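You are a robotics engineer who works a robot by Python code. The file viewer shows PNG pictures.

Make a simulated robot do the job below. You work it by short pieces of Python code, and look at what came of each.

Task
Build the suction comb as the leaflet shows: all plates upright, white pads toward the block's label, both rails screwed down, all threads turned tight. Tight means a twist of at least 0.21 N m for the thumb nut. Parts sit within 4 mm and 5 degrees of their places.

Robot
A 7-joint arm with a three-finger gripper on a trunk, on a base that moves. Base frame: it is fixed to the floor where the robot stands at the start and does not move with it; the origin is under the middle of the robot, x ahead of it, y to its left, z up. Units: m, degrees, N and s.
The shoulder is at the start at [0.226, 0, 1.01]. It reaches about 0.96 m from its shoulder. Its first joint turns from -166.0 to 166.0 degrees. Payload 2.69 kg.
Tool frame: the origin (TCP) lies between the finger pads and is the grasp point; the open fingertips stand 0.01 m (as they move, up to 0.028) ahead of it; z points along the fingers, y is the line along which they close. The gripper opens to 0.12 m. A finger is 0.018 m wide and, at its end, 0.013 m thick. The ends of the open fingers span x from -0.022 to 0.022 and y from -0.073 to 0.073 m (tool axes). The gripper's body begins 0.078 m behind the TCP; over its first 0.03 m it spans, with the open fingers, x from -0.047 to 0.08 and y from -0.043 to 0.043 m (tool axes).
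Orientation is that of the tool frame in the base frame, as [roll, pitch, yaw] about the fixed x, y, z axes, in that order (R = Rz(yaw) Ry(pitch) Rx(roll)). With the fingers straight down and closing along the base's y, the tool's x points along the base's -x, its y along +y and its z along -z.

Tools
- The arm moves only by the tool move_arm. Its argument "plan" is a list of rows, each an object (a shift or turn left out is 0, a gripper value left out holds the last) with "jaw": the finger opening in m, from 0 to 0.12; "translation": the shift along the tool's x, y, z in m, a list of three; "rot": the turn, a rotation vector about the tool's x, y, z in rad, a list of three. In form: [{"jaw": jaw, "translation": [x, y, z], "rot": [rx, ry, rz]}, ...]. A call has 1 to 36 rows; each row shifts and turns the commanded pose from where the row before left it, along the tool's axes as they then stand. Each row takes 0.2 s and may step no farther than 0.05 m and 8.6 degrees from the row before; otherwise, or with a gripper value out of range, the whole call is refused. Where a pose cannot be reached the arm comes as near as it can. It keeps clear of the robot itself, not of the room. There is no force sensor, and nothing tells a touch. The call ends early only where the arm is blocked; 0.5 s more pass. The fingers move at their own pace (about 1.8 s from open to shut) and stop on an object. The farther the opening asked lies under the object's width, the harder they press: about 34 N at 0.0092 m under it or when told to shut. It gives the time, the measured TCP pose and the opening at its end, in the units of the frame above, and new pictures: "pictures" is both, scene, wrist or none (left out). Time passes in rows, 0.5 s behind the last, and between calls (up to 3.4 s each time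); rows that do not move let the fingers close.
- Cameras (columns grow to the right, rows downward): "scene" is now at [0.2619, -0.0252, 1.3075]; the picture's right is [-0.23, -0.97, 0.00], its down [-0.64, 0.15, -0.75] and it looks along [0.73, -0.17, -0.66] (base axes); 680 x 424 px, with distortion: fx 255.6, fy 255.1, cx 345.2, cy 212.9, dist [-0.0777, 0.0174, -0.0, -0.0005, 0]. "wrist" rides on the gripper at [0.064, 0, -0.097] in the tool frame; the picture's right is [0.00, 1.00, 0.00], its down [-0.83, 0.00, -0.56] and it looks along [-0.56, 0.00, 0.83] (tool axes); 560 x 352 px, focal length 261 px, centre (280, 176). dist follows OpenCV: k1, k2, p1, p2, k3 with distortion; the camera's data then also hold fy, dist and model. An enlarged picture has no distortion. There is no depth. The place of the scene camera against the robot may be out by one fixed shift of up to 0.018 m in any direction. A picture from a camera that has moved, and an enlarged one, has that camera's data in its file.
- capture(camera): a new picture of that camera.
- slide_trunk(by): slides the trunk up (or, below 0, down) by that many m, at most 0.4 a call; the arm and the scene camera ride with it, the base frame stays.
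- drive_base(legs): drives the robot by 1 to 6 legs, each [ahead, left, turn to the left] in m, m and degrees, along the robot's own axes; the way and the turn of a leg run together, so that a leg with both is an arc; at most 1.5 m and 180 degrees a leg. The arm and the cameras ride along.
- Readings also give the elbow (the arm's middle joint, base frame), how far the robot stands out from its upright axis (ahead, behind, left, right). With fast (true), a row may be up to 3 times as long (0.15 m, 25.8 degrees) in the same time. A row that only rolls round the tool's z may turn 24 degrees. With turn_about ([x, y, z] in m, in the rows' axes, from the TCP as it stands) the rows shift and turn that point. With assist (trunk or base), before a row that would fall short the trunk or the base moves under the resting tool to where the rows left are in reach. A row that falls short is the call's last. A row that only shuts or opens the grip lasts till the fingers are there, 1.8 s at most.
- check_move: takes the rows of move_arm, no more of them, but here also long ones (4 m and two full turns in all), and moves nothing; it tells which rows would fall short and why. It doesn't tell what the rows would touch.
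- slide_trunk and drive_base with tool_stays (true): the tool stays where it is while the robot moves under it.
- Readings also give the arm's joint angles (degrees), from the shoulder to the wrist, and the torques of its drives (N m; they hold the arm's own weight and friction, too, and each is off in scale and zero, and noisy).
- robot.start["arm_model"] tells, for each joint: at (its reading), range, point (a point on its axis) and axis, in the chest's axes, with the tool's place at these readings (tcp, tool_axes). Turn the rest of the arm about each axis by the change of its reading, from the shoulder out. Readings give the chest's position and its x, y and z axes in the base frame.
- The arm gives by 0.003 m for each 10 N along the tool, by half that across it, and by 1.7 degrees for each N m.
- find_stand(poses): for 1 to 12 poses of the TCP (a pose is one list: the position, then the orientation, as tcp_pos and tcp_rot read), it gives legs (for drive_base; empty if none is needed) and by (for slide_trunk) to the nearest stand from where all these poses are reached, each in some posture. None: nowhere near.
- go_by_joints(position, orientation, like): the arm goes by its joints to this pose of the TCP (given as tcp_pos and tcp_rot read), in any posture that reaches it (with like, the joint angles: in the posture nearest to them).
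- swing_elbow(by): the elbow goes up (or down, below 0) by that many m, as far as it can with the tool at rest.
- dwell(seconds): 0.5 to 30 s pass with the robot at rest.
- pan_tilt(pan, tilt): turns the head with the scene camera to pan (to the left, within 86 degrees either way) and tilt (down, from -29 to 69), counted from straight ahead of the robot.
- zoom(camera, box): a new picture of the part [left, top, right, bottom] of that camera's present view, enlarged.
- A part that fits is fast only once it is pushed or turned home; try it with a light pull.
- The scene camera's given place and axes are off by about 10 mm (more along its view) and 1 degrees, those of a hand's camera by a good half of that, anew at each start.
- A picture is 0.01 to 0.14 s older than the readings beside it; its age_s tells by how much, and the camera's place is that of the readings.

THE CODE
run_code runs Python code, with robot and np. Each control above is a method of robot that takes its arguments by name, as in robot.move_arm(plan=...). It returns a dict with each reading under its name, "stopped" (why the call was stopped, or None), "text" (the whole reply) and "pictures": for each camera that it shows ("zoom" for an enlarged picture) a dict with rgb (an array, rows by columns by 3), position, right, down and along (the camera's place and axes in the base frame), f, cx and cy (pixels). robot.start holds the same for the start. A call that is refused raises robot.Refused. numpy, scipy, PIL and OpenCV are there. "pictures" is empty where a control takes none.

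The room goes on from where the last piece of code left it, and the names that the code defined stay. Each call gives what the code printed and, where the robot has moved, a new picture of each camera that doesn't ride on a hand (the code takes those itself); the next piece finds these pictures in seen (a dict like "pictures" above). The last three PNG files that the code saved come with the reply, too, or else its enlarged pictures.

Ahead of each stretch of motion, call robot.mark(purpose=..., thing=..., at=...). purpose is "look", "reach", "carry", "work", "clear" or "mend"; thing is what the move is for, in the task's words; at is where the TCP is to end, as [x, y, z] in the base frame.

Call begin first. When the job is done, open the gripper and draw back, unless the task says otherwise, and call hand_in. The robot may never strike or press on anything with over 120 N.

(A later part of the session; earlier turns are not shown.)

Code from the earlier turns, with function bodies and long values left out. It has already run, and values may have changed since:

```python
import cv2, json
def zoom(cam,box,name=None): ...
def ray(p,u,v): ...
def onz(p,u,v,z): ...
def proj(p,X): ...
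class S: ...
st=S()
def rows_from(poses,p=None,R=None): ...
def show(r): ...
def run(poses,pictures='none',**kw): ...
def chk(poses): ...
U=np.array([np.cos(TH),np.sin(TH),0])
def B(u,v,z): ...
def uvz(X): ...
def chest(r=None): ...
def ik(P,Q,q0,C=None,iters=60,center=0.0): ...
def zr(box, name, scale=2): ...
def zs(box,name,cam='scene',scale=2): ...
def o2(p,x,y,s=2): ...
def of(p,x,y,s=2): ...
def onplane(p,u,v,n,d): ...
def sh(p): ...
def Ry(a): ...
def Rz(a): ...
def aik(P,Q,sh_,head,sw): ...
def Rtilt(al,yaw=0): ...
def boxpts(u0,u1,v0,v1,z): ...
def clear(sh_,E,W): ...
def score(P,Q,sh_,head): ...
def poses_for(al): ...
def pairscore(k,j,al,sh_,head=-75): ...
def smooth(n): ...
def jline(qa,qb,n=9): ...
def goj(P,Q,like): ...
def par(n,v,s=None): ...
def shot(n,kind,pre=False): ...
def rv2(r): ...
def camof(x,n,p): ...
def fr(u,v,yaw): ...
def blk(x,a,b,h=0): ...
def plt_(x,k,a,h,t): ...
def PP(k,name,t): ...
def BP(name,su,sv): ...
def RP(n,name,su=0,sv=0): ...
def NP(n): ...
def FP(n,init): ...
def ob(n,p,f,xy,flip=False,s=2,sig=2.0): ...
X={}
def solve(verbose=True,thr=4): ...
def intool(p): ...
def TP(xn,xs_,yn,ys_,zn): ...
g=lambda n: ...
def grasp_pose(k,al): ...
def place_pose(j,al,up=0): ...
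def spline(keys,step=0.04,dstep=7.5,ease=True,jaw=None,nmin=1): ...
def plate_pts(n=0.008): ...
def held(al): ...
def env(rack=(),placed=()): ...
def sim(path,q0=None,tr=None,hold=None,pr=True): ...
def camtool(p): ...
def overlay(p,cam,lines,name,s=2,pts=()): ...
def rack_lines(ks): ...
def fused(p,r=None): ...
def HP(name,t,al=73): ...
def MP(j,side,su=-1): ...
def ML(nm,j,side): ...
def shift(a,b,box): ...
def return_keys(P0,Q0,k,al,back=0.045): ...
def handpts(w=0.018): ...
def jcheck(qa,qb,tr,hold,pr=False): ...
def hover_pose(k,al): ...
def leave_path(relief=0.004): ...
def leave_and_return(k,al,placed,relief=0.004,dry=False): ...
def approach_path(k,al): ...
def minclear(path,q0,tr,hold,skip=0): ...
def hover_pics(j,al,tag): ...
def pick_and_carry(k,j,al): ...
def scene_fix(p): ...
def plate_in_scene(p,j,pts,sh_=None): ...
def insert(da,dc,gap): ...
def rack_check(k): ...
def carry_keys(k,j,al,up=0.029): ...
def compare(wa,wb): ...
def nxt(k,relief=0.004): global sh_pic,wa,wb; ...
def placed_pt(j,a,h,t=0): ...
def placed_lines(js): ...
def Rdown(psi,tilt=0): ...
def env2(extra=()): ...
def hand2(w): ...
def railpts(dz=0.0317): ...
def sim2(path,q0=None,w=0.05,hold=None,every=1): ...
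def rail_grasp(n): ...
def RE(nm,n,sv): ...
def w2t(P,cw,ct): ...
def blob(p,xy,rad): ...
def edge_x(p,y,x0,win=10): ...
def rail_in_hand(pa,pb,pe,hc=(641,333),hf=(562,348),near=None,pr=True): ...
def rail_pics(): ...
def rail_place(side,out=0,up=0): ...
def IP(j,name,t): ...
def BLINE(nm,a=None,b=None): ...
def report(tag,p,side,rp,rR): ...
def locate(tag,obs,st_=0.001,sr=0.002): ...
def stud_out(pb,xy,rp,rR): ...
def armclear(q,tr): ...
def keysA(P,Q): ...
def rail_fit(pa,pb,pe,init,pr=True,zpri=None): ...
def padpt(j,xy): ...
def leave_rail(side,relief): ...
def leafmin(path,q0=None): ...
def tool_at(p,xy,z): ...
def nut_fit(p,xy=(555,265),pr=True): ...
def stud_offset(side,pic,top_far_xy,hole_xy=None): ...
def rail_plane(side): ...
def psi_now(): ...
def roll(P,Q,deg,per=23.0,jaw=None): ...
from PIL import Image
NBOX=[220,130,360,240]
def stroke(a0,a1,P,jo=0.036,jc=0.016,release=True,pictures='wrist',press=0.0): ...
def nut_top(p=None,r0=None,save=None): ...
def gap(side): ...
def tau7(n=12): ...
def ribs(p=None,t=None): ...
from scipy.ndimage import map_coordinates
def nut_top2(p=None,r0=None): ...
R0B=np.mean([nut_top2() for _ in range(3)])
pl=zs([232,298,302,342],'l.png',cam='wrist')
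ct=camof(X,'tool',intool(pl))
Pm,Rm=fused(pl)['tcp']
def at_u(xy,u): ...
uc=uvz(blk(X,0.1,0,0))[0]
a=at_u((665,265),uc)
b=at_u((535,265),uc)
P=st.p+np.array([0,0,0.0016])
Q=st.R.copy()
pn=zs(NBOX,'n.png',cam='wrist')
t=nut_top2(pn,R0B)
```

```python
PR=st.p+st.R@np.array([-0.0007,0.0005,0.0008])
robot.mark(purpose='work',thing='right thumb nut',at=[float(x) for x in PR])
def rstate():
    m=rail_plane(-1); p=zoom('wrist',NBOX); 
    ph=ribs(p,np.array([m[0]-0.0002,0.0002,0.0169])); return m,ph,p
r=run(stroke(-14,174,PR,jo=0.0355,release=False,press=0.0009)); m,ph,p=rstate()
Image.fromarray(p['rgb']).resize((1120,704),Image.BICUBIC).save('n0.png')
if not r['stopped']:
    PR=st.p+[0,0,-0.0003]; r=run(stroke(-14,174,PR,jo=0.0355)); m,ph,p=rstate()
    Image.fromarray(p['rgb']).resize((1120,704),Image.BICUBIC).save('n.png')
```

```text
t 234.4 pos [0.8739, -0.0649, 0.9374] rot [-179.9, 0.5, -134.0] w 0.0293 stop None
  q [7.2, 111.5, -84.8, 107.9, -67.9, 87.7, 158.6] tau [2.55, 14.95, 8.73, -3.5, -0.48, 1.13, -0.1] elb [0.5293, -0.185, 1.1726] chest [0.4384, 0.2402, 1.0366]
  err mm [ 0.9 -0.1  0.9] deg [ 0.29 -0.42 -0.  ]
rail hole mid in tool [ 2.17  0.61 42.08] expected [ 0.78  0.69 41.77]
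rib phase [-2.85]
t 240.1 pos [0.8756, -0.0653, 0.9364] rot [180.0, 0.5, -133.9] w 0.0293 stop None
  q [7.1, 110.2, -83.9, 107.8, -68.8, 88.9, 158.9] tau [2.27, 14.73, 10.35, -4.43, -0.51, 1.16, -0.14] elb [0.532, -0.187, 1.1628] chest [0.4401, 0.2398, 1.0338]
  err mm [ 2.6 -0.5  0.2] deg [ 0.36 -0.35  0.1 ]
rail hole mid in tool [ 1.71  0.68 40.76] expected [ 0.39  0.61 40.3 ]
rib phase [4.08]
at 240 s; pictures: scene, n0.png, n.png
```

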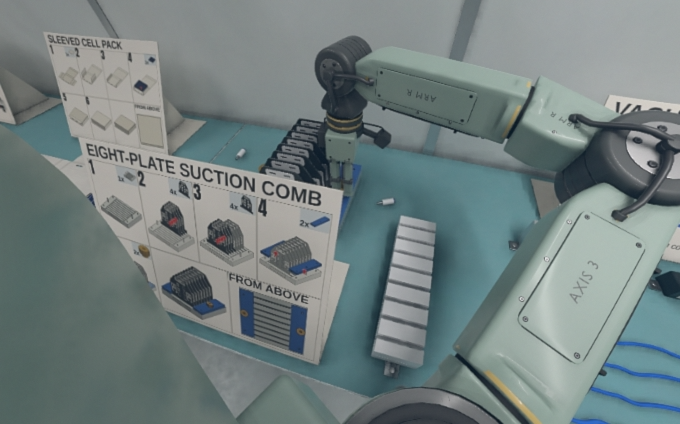

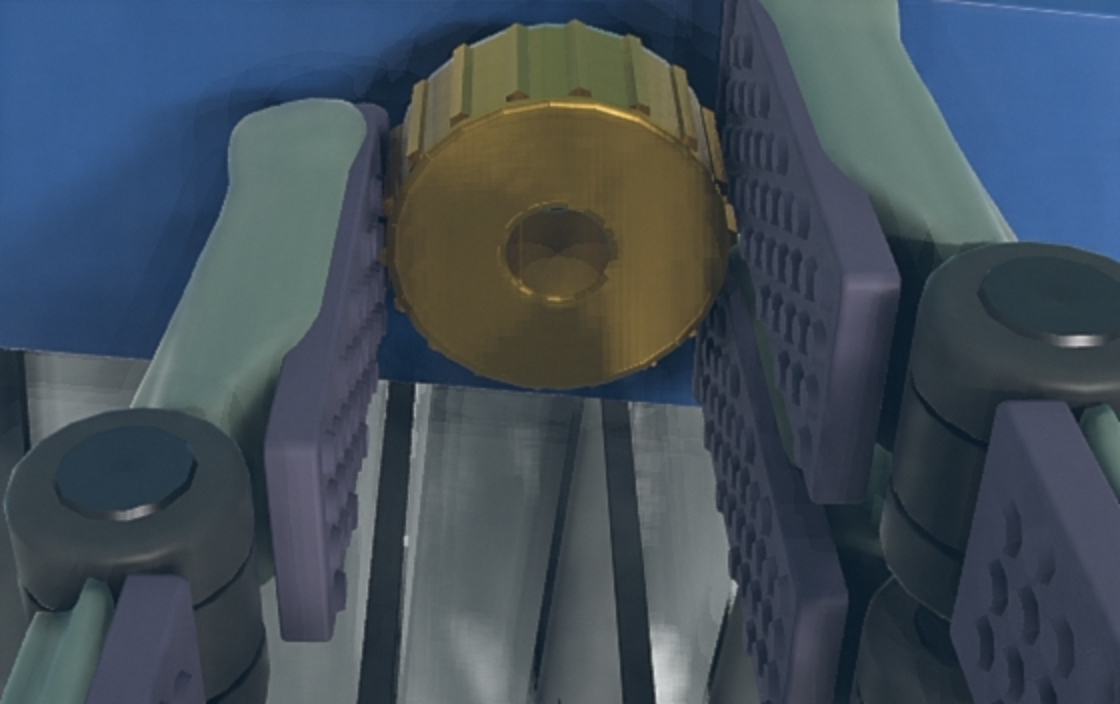

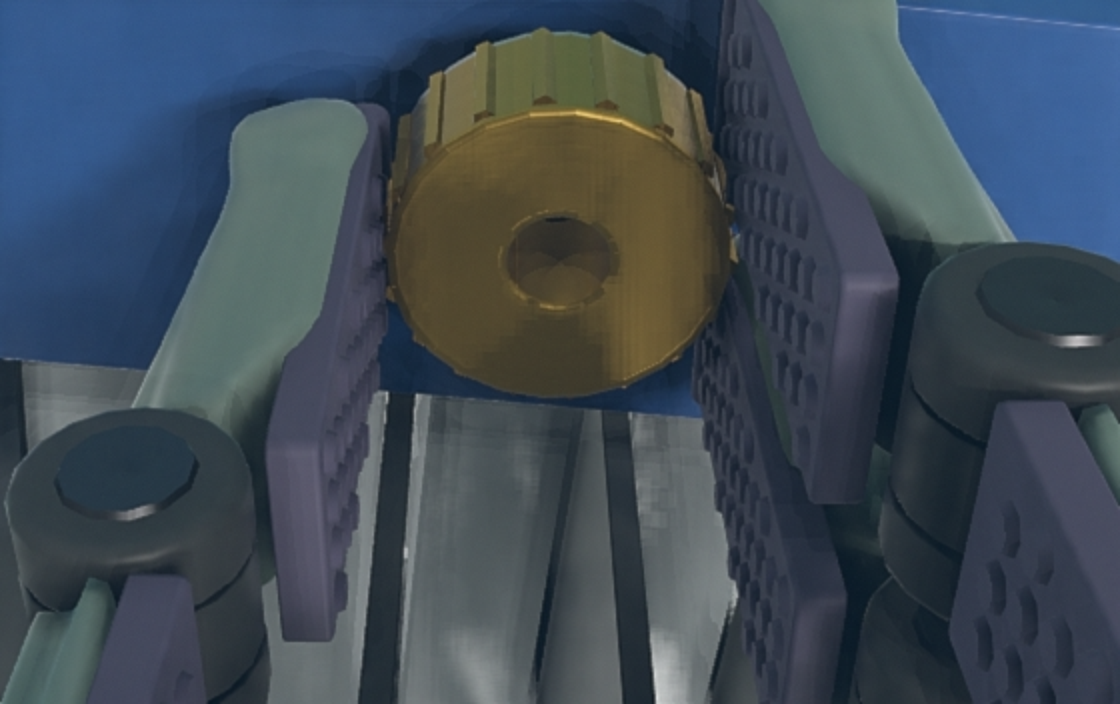

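```python
ims=[]
for k in range(4):
    PR=st.p+[0,0,-0.0004 if k==0 else -0.0006]+(st.R@np.array([0.0004,0.0002,0]) if k==0 else 0)
    robot.mark(purpose='work',thing='right thumb nut',at=[float(x) for x in PR])
    r=run(stroke(-14,174,PR,jo=0.0355)); m,ph,p=rstate(); ims.append(p['rgb'])
    print('hole',np.round(nut_fit({'rgb':cv2.resize(p['rgb'],(1120,704))})[0],1))
    if r['stopped'] or abs(r['joint torques'][6]+0.11)>0.15: break
while len(ims)<4: ims.append(ims[-1]*0)
Image.fromarray(np.vstack([np.hstack(ims[:2]),np.hstack(ims[2:])])).save('n.png')
```

```text
t 245.9 pos [0.8754, -0.0649, 0.9364] rot [-179.8, 0.4, -134.1] w 0.0293 stop None
  q [7.2, 110.2, -84.0, 108.2, -69.0, 88.7, 159.2] tau [4.19, 15.26, 8.89, -3.26, -0.32, 2.25, -0.11] elb [0.5357, -0.1875, 1.162] chest [0.4385, 0.2392, 1.0357]
  err mm [2.9 0.1 0.6] deg [ 0.15 -0.42 -0.1 ]
rail hole mid in tool [ 1.88  0.38 40.72] expected [ 0.49  0.98 40.07]
rib phase [9.05]
hole [551.8 266.1]
t 251.6 pos [0.8746, -0.0652, 0.9356] rot [180.0, 0.2, -133.9] w 0.029 stop None
  q [7.0, 110.9, -84.6, 107.9, -68.5, 88.3, 158.8] tau [2.27, 15.02, 8.84, -4.06, -0.53, 1.02, -0.11] elb [0.5302, -0.1882, 1.1681] chest [0.4381, 0.239, 1.0356]
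  err mm [ 2.1 -0.2  0.4] deg [ 0.14 -0.14  0.1 ]
rail hole mid in tool [ 1.36  0.34 40.13] expected [-0.16  0.21 39.75]
rib phase [-4.99]
hole [548.9 266. ]
t 257.4 pos [0.8741, -0.0652, 0.9351] rot [-179.9, 0.4, -134.1] w 0.0292 stop None
  q [7.1, 110.0, -84.1, 108.1, -69.1, 88.7, 159.4] tau [2.2, 14.66, 9.63, -3.05, -0.03, 1.57, -0.07] elb [0.5313, -0.1875, 1.1622] chest [0.4384, 0.2391, 1.0355]
  err mm [ 1.6 -0.2  0.5] deg [ 0.22 -0.35 -0.1 ]
rail hole mid in tool [ 2.08  0.57 38.75] expected [ 0.01  0.5  38.73]
rib phase [3.76]
hole [550.  266.3]
t 263.1 pos [0.8752, -0.0654, 0.9344] rot [-180.0, 0.5, -133.7] w 0.0292 stop None
  q [7.2, 111.8, -85.6, 108.1, -67.7, 86.8, 158.2] tau [3.6, 15.72, 9.39, -3.29, -0.2, 1.95, -0.09] elb [0.5316, -0.184, 1.1728] chest [0.4385, 0.2391, 1.0362]
  err mm [ 2.7 -0.4  0.4] deg [ 0.36 -0.35  0.3 ]
rail hole mid in tool [ 2.38  0.58 38.15] expected [ 0.64  0.68 37.76]
rib phase [-7.13]
hole [553.6 261.6]
at 263 s; pictures: scene, n.png
```

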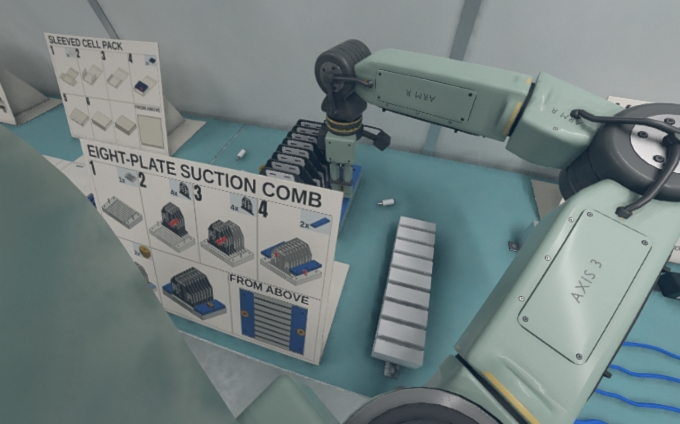

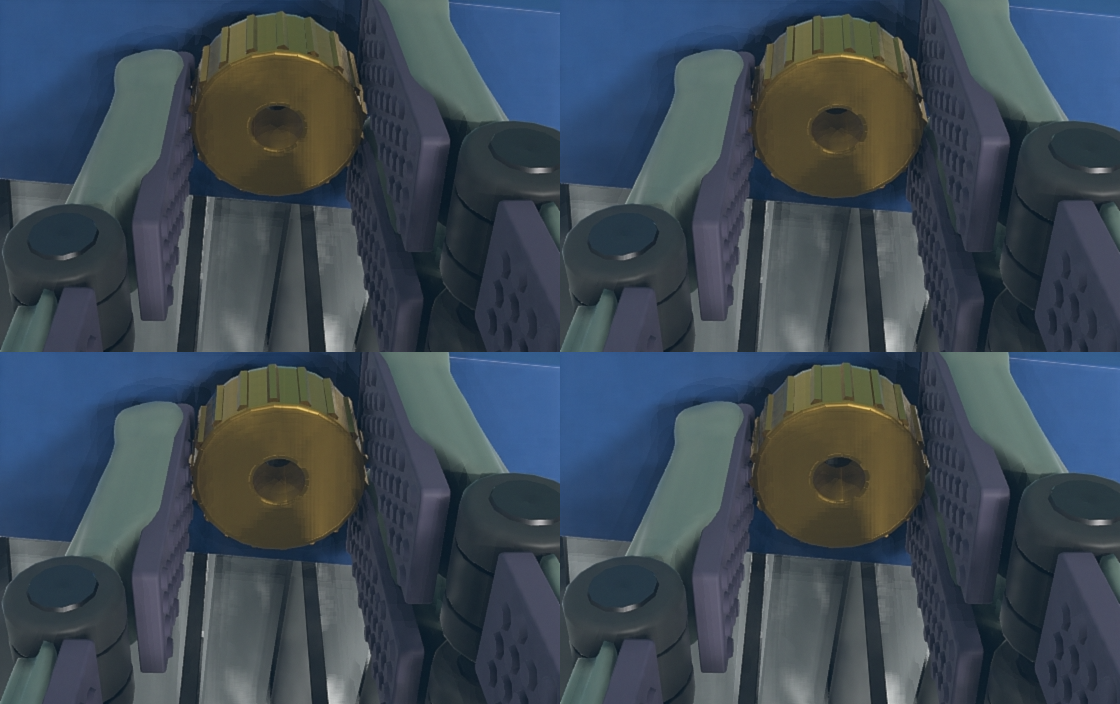

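```python
PR=st.p+np.array([0.0007,0,-0.0001]); Q=st.R.copy()
robot.mark(purpose='work',thing='right thumb nut',at=[float(x) for x in PR])
path=[(st.p.copy(),Q,0.0355),(PR,Q,0.0355)]+roll(PR,Q,-188,jaw=0.0355); Qa=path[-1][1]
path+=[(PR,Qa,0.0)]+[(PR,Qa@Rz(np.radians(a)),0.0) for a in np.cumsum([22,23,23,23,22,18,15,13,11,8,5,3,2])]
r=run(path); print(psi_now()); m,ph,p=rstate()
Image.fromarray(p['rgb']).resize((1120,704),Image.BICUBIC).save('n.png')
```

```text
t 269.4 pos [0.8738, -0.0649, 0.9338] rot [179.9, 0.0, -133.4] w 0.029 stop None
  q [6.9, 110.8, -84.8, 107.8, -68.5, 88.4, 158.2] tau [1.49, 14.96, 10.14, -3.83, -0.48, 0.41, 0.08] elb [0.5355, -0.1885, 1.1665] chest [0.4382, 0.239, 1.0353]
  err mm [ 0.6  0.1 -0.1] deg [0.07 0.07 0.6 ]
174.0
rail hole mid in tool [ 0.85  0.63 38.64] expected [-0.84  0.32 37.93]
rib phase [4.18]
at 269 s; pictures: scene, n.png
```

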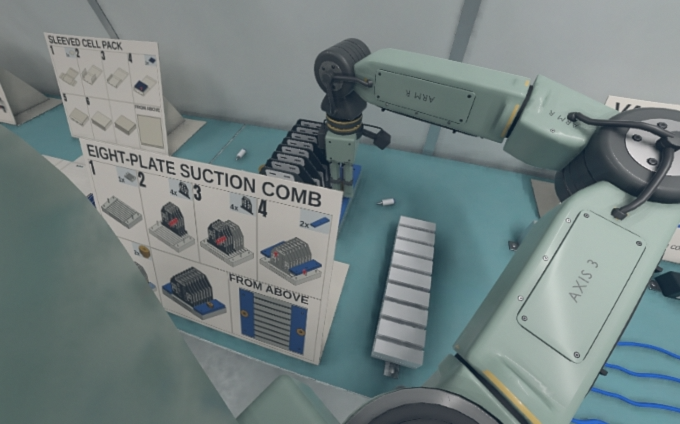

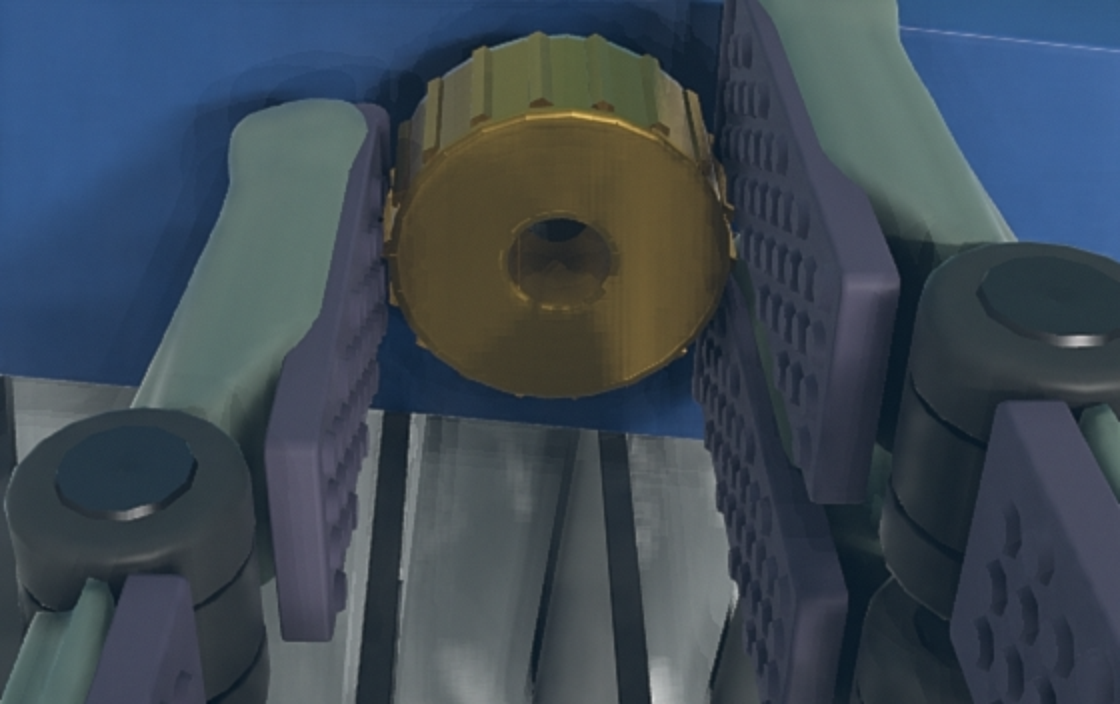

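```python
P=st.p.copy(); Q=st.R.copy(); p0=p; print(st.last["joints allow a turn about the tool's z of"])
r=run([(P,Q@Rz(np.radians(a)),0.0) for a in (4.5,9)]); m,ph,p=rstate()
Image.fromarray(np.vstack([p0['rgb'],p['rgb']])).resize((840,1056),Image.BICUBIC).save('n.png')
```

```text
[20.0, -330.0]
t 270.1 pos [0.8728, -0.0659, 0.9349] rot [179.8, -0.2, -142.2] w 0.0293 stop None
  q [7.1, 112.0, -85.7, 107.9, -67.7, 87.3, 166.6] tau [1.27, 13.62, 9.86, -3.71, -0.1, -0.04, 0.16] elb [0.5322, -0.1876, 1.1764] chest [0.438, 0.2391, 1.0355]
  err mm [-0.4 -0.9  1. ] deg [0.04 0.28 0.8 ]
rail hole mid in tool [ 0.25  0.6  38.86] expected [-1.18  0.7  38.49]
rib phase [-5.3]
at 270 s; pictures: scene, n.png
```

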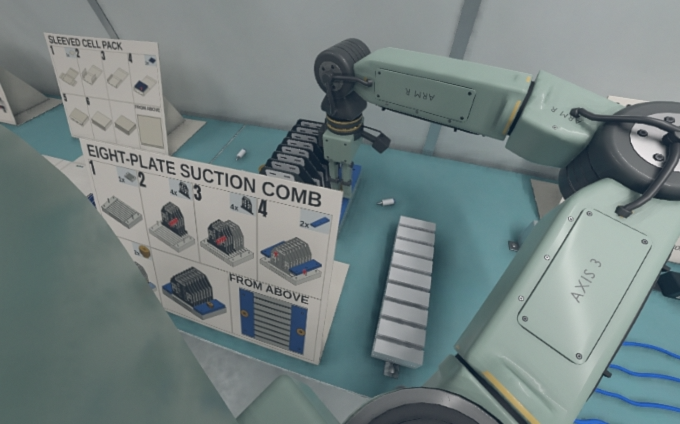

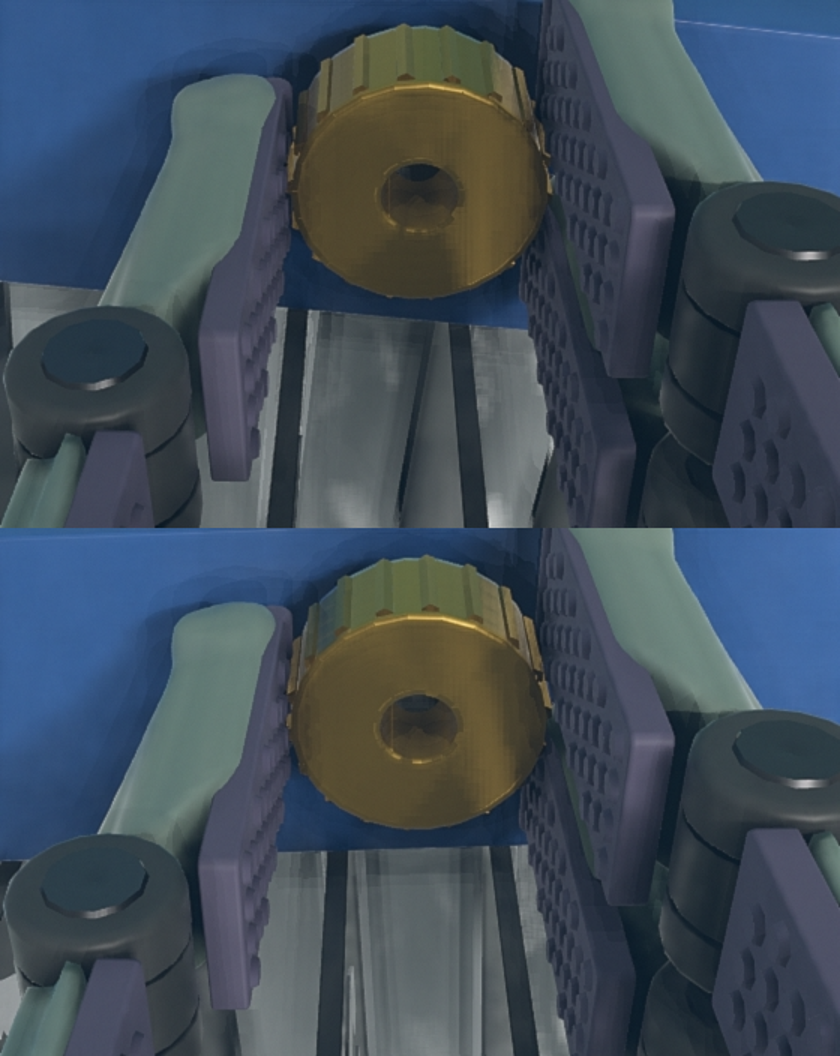

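```python
u0=uvz(st.p); Q=st.R.copy(); E=B(0.53,0.60,1.04)
keys=[(st.p,Q),(B(u0[0]-0.004,u0[1],0.972),Rdown(181)),(B(0.585,0.606,1.015),Rdown(179)),(E,Rdown(178))]
path=spline(keys,step=0.036,jaw=0.036)
path=[(P,Q_,0.036 if i<2 else 0.08) for i,(P,Q_,j) in enumerate(path)]
sim2(path); print(leafmin(path))
robot.mark(purpose='clear',thing='right thumb nut',at=[float(x) for x in E])
r=run([(st.p.copy(),Q,0.036)]+path,pictures='wrist')
Image.fromarray(r['pictures']['wrist']['rgb']).resize((1120,704),Image.LANCZOS).save('w.png')
zs([235,105,385,235],'s.png'); zs([70,130,360,375],'l.png')
```

```text
[0.6263 0.6111 0.9513] -178 [  7 113 -84 107 -66  89 166] e0.0000 elb [0.29 0.48 1.18] arm 0.053 hand 0.015 part 0.000
[0.6193 0.6107 0.9819] -179 [  8 115 -81 105 -64  92 163] e0.0000 elb [0.29 0.47 1.19] arm 0.081 hand 0.024 part 0.000
[0.5982 0.6078 1.0051]  179 [ 12 116 -78 105 -62  94 160] e0.0000 elb [0.27 0.46 1.2 ] arm 0.112 hand 0.047 part 0.000
[0.5723 0.6045 1.0231]  179 [ 16 116 -75 106 -60  96 157] e0.0000 elb [0.25 0.44 1.2 ] arm 0.118 hand 0.078 part 0.000
[0.5436 0.6014 1.0361]  178 [ 21 116 -72 107 -60  98 154] e0.0000 elb [0.23 0.43 1.2 ] arm 0.119 hand 0.110 part 0.000
[0.53 0.6  1.04]  178 [ 23 116 -71 107 -59  99 153] e0.0000 elb [0.22 0.42 1.2 ] arm 0.119 hand 0.112 part 0.000
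[0.134 0.145 0.156 0.156 0.156 0.156]
t 272.1 pos [0.7928, -0.121, 1.0414] rot [-179.8, 0.2, -137.8] w 0.0801 stop None
  q [22.5, 115.0, -70.6, 107.1, -60.2, 99.1, 152.5] tau [-0.59, 12.98, 8.88, -4.56, 0.16, 0.09, -0.19] elb [0.4404, -0.1813, 1.2003] chest [0.4388, 0.2391, 1.037]
  err mm [ 1.1 -2.1  1.4] deg [-0.01 -0.28  0.2 ]
at 272 s; pictures: scene, w.png, s.png, l.png
```

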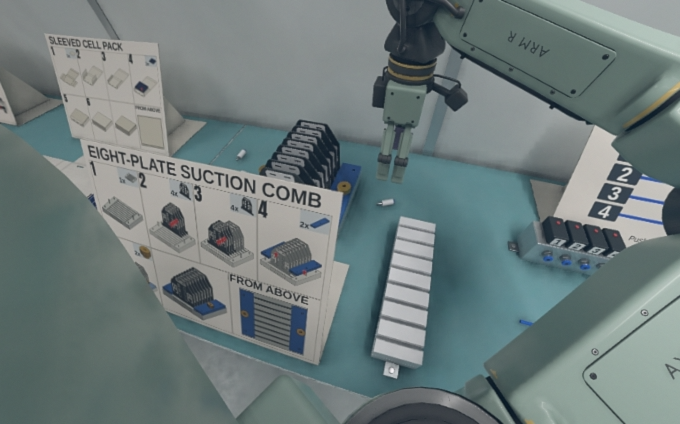

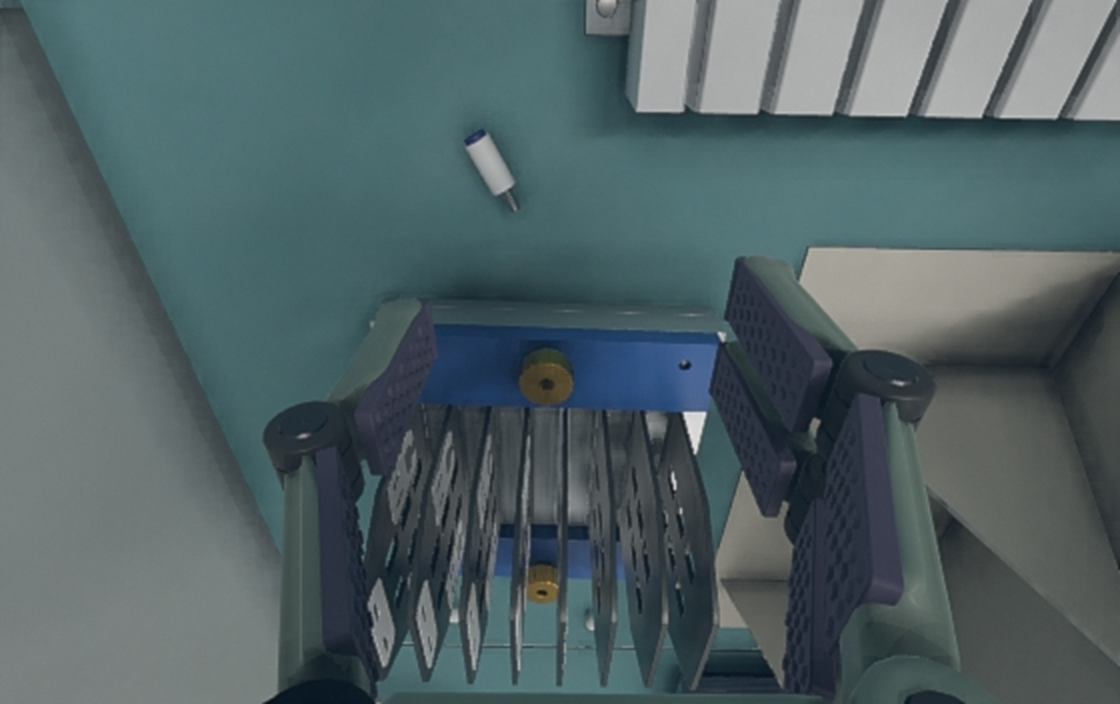

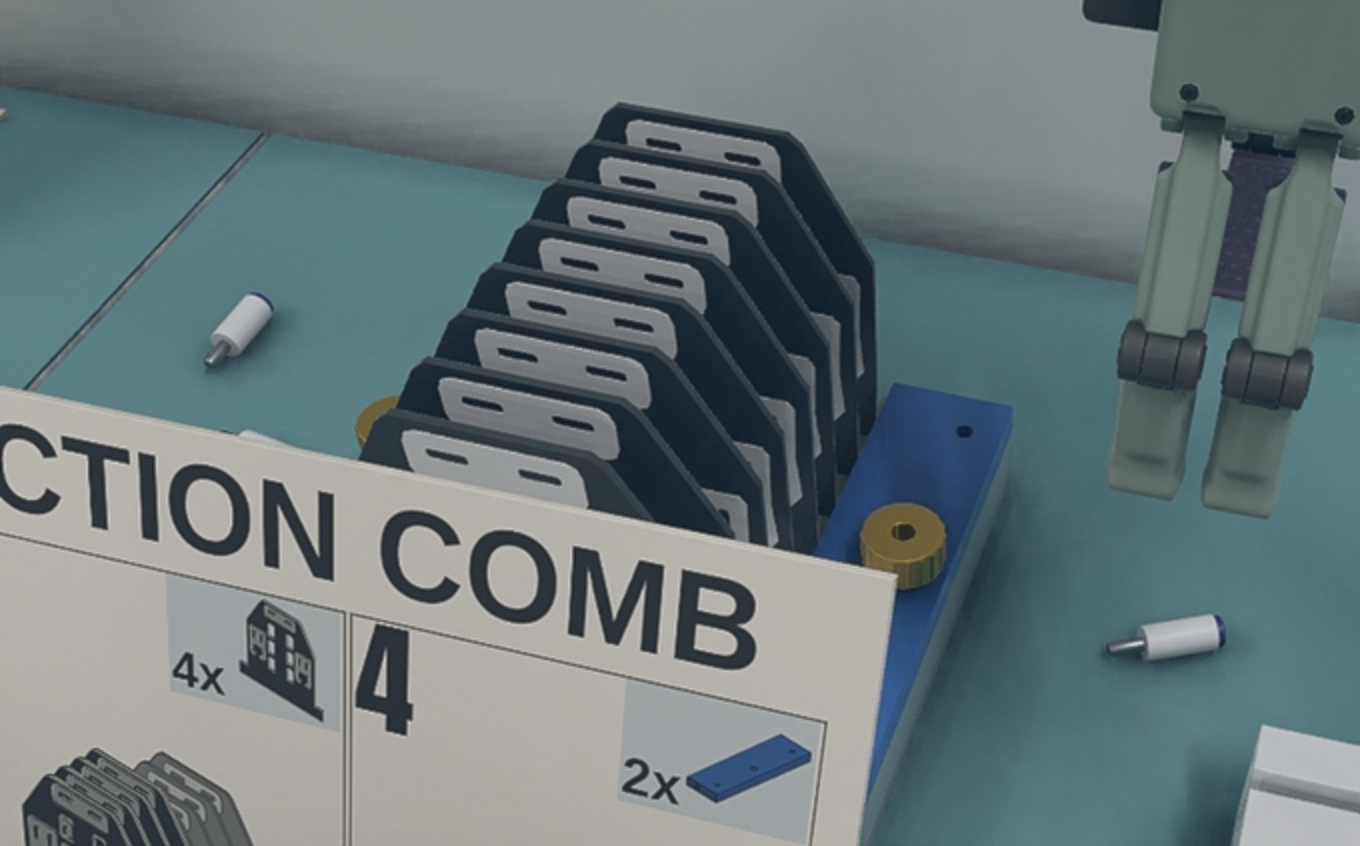

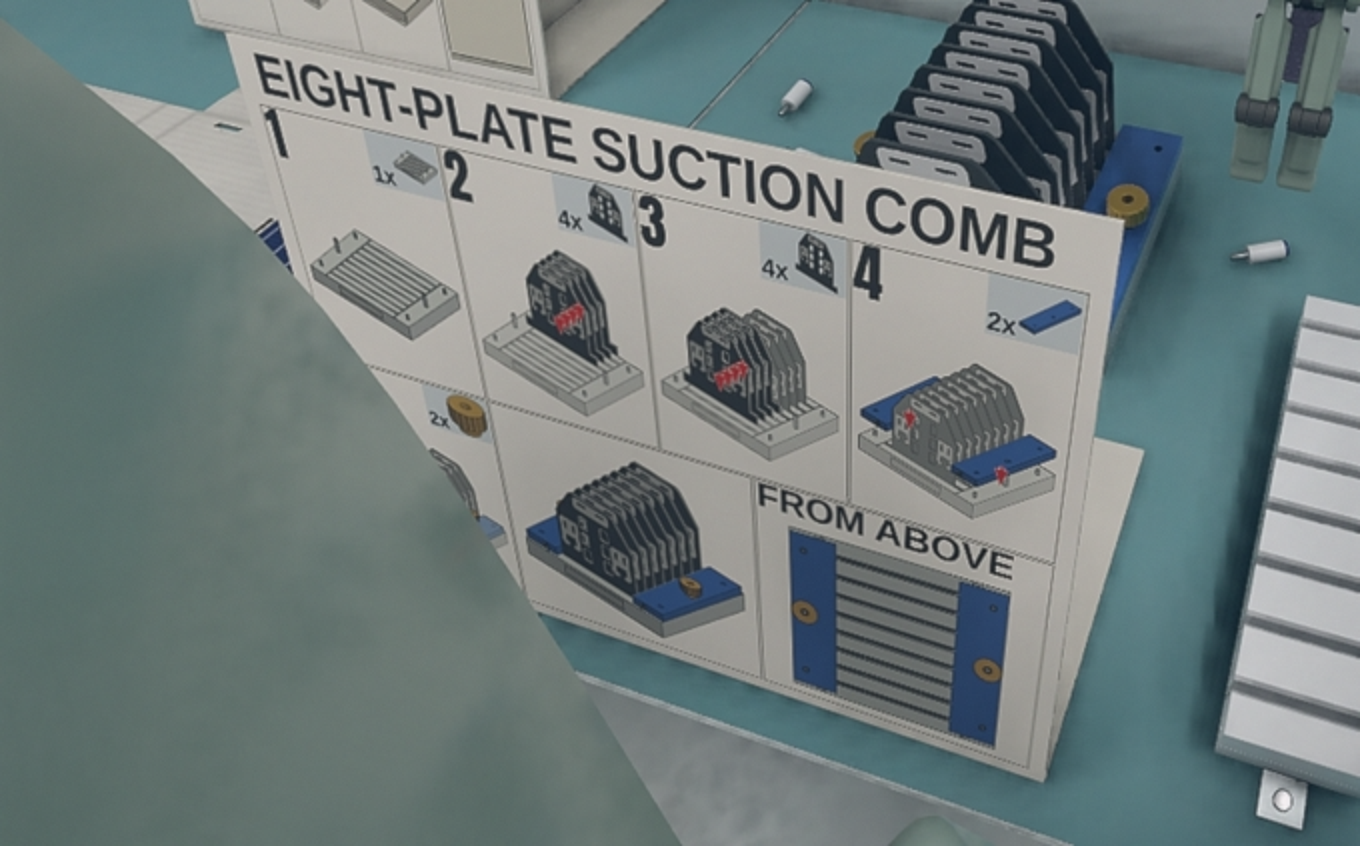

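```python
pz=zs([240,160,310,204],'n.png',cam='wrist'); ct=camof(X,'tool',intool(pz)); Pm,Rm=fused(pz)['tcp']
def px(W): return proj(ct,(np.atleast_2d(W)-Pm)@Rm)*2
im=np.array(Image.open('n.png')); a=np.linspace(0,2*np.pi,40)
c=blk(X,-0.1,0,0.014); zr=0.8948
for z,rr in ((zr+0.022,0.014),(zr+0.008,0.0145)):
    for q in px(np.c_[c[0]+rr*np.cos(a),c[1]+rr*np.sin(a),np.full(40,z)]): cv2.circle(im,(int(q[0]),int(q[1])),2,(255,0,0),-1)
Image.fromarray(im).save('n.png')
pz2=zs([170,135,380,352],'w.png',cam='wrist')
```

```text
at 272 s; pictures: n.png, w.png
```

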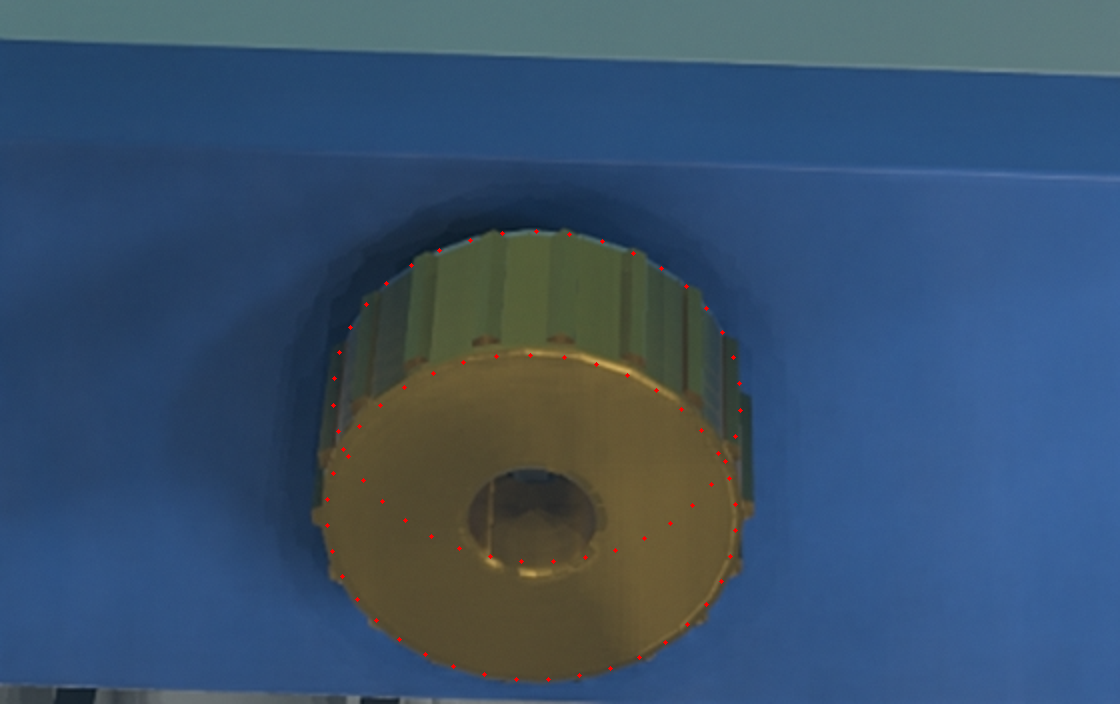

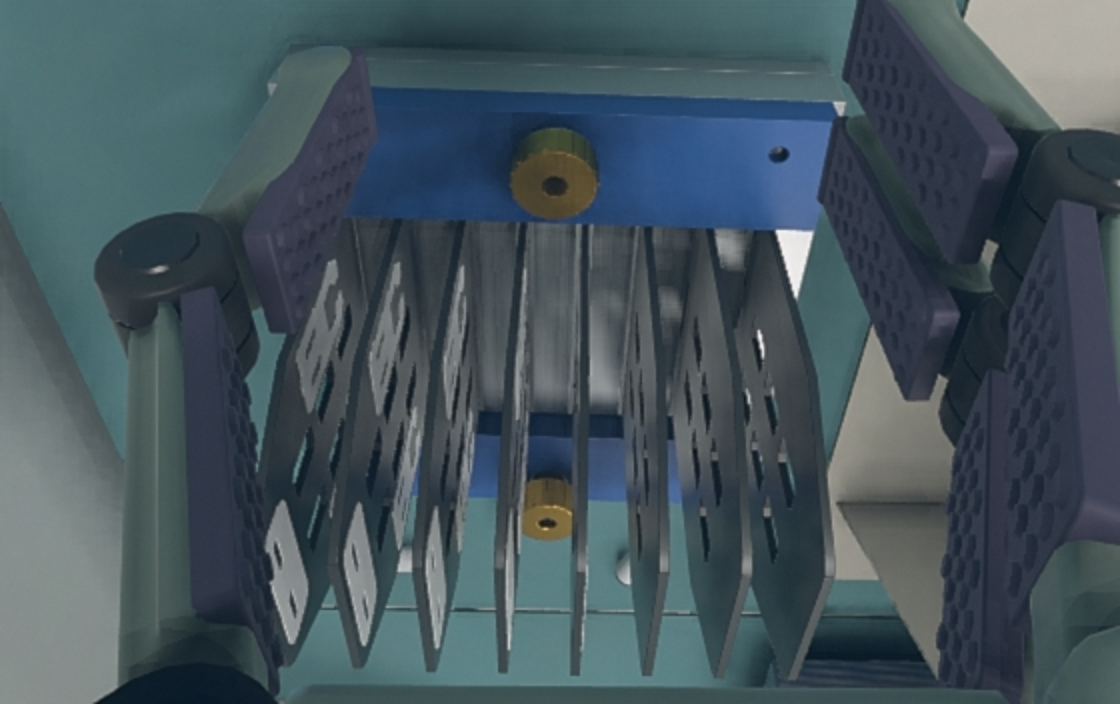

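Request:
hand_in()

```text
Handed in.
```

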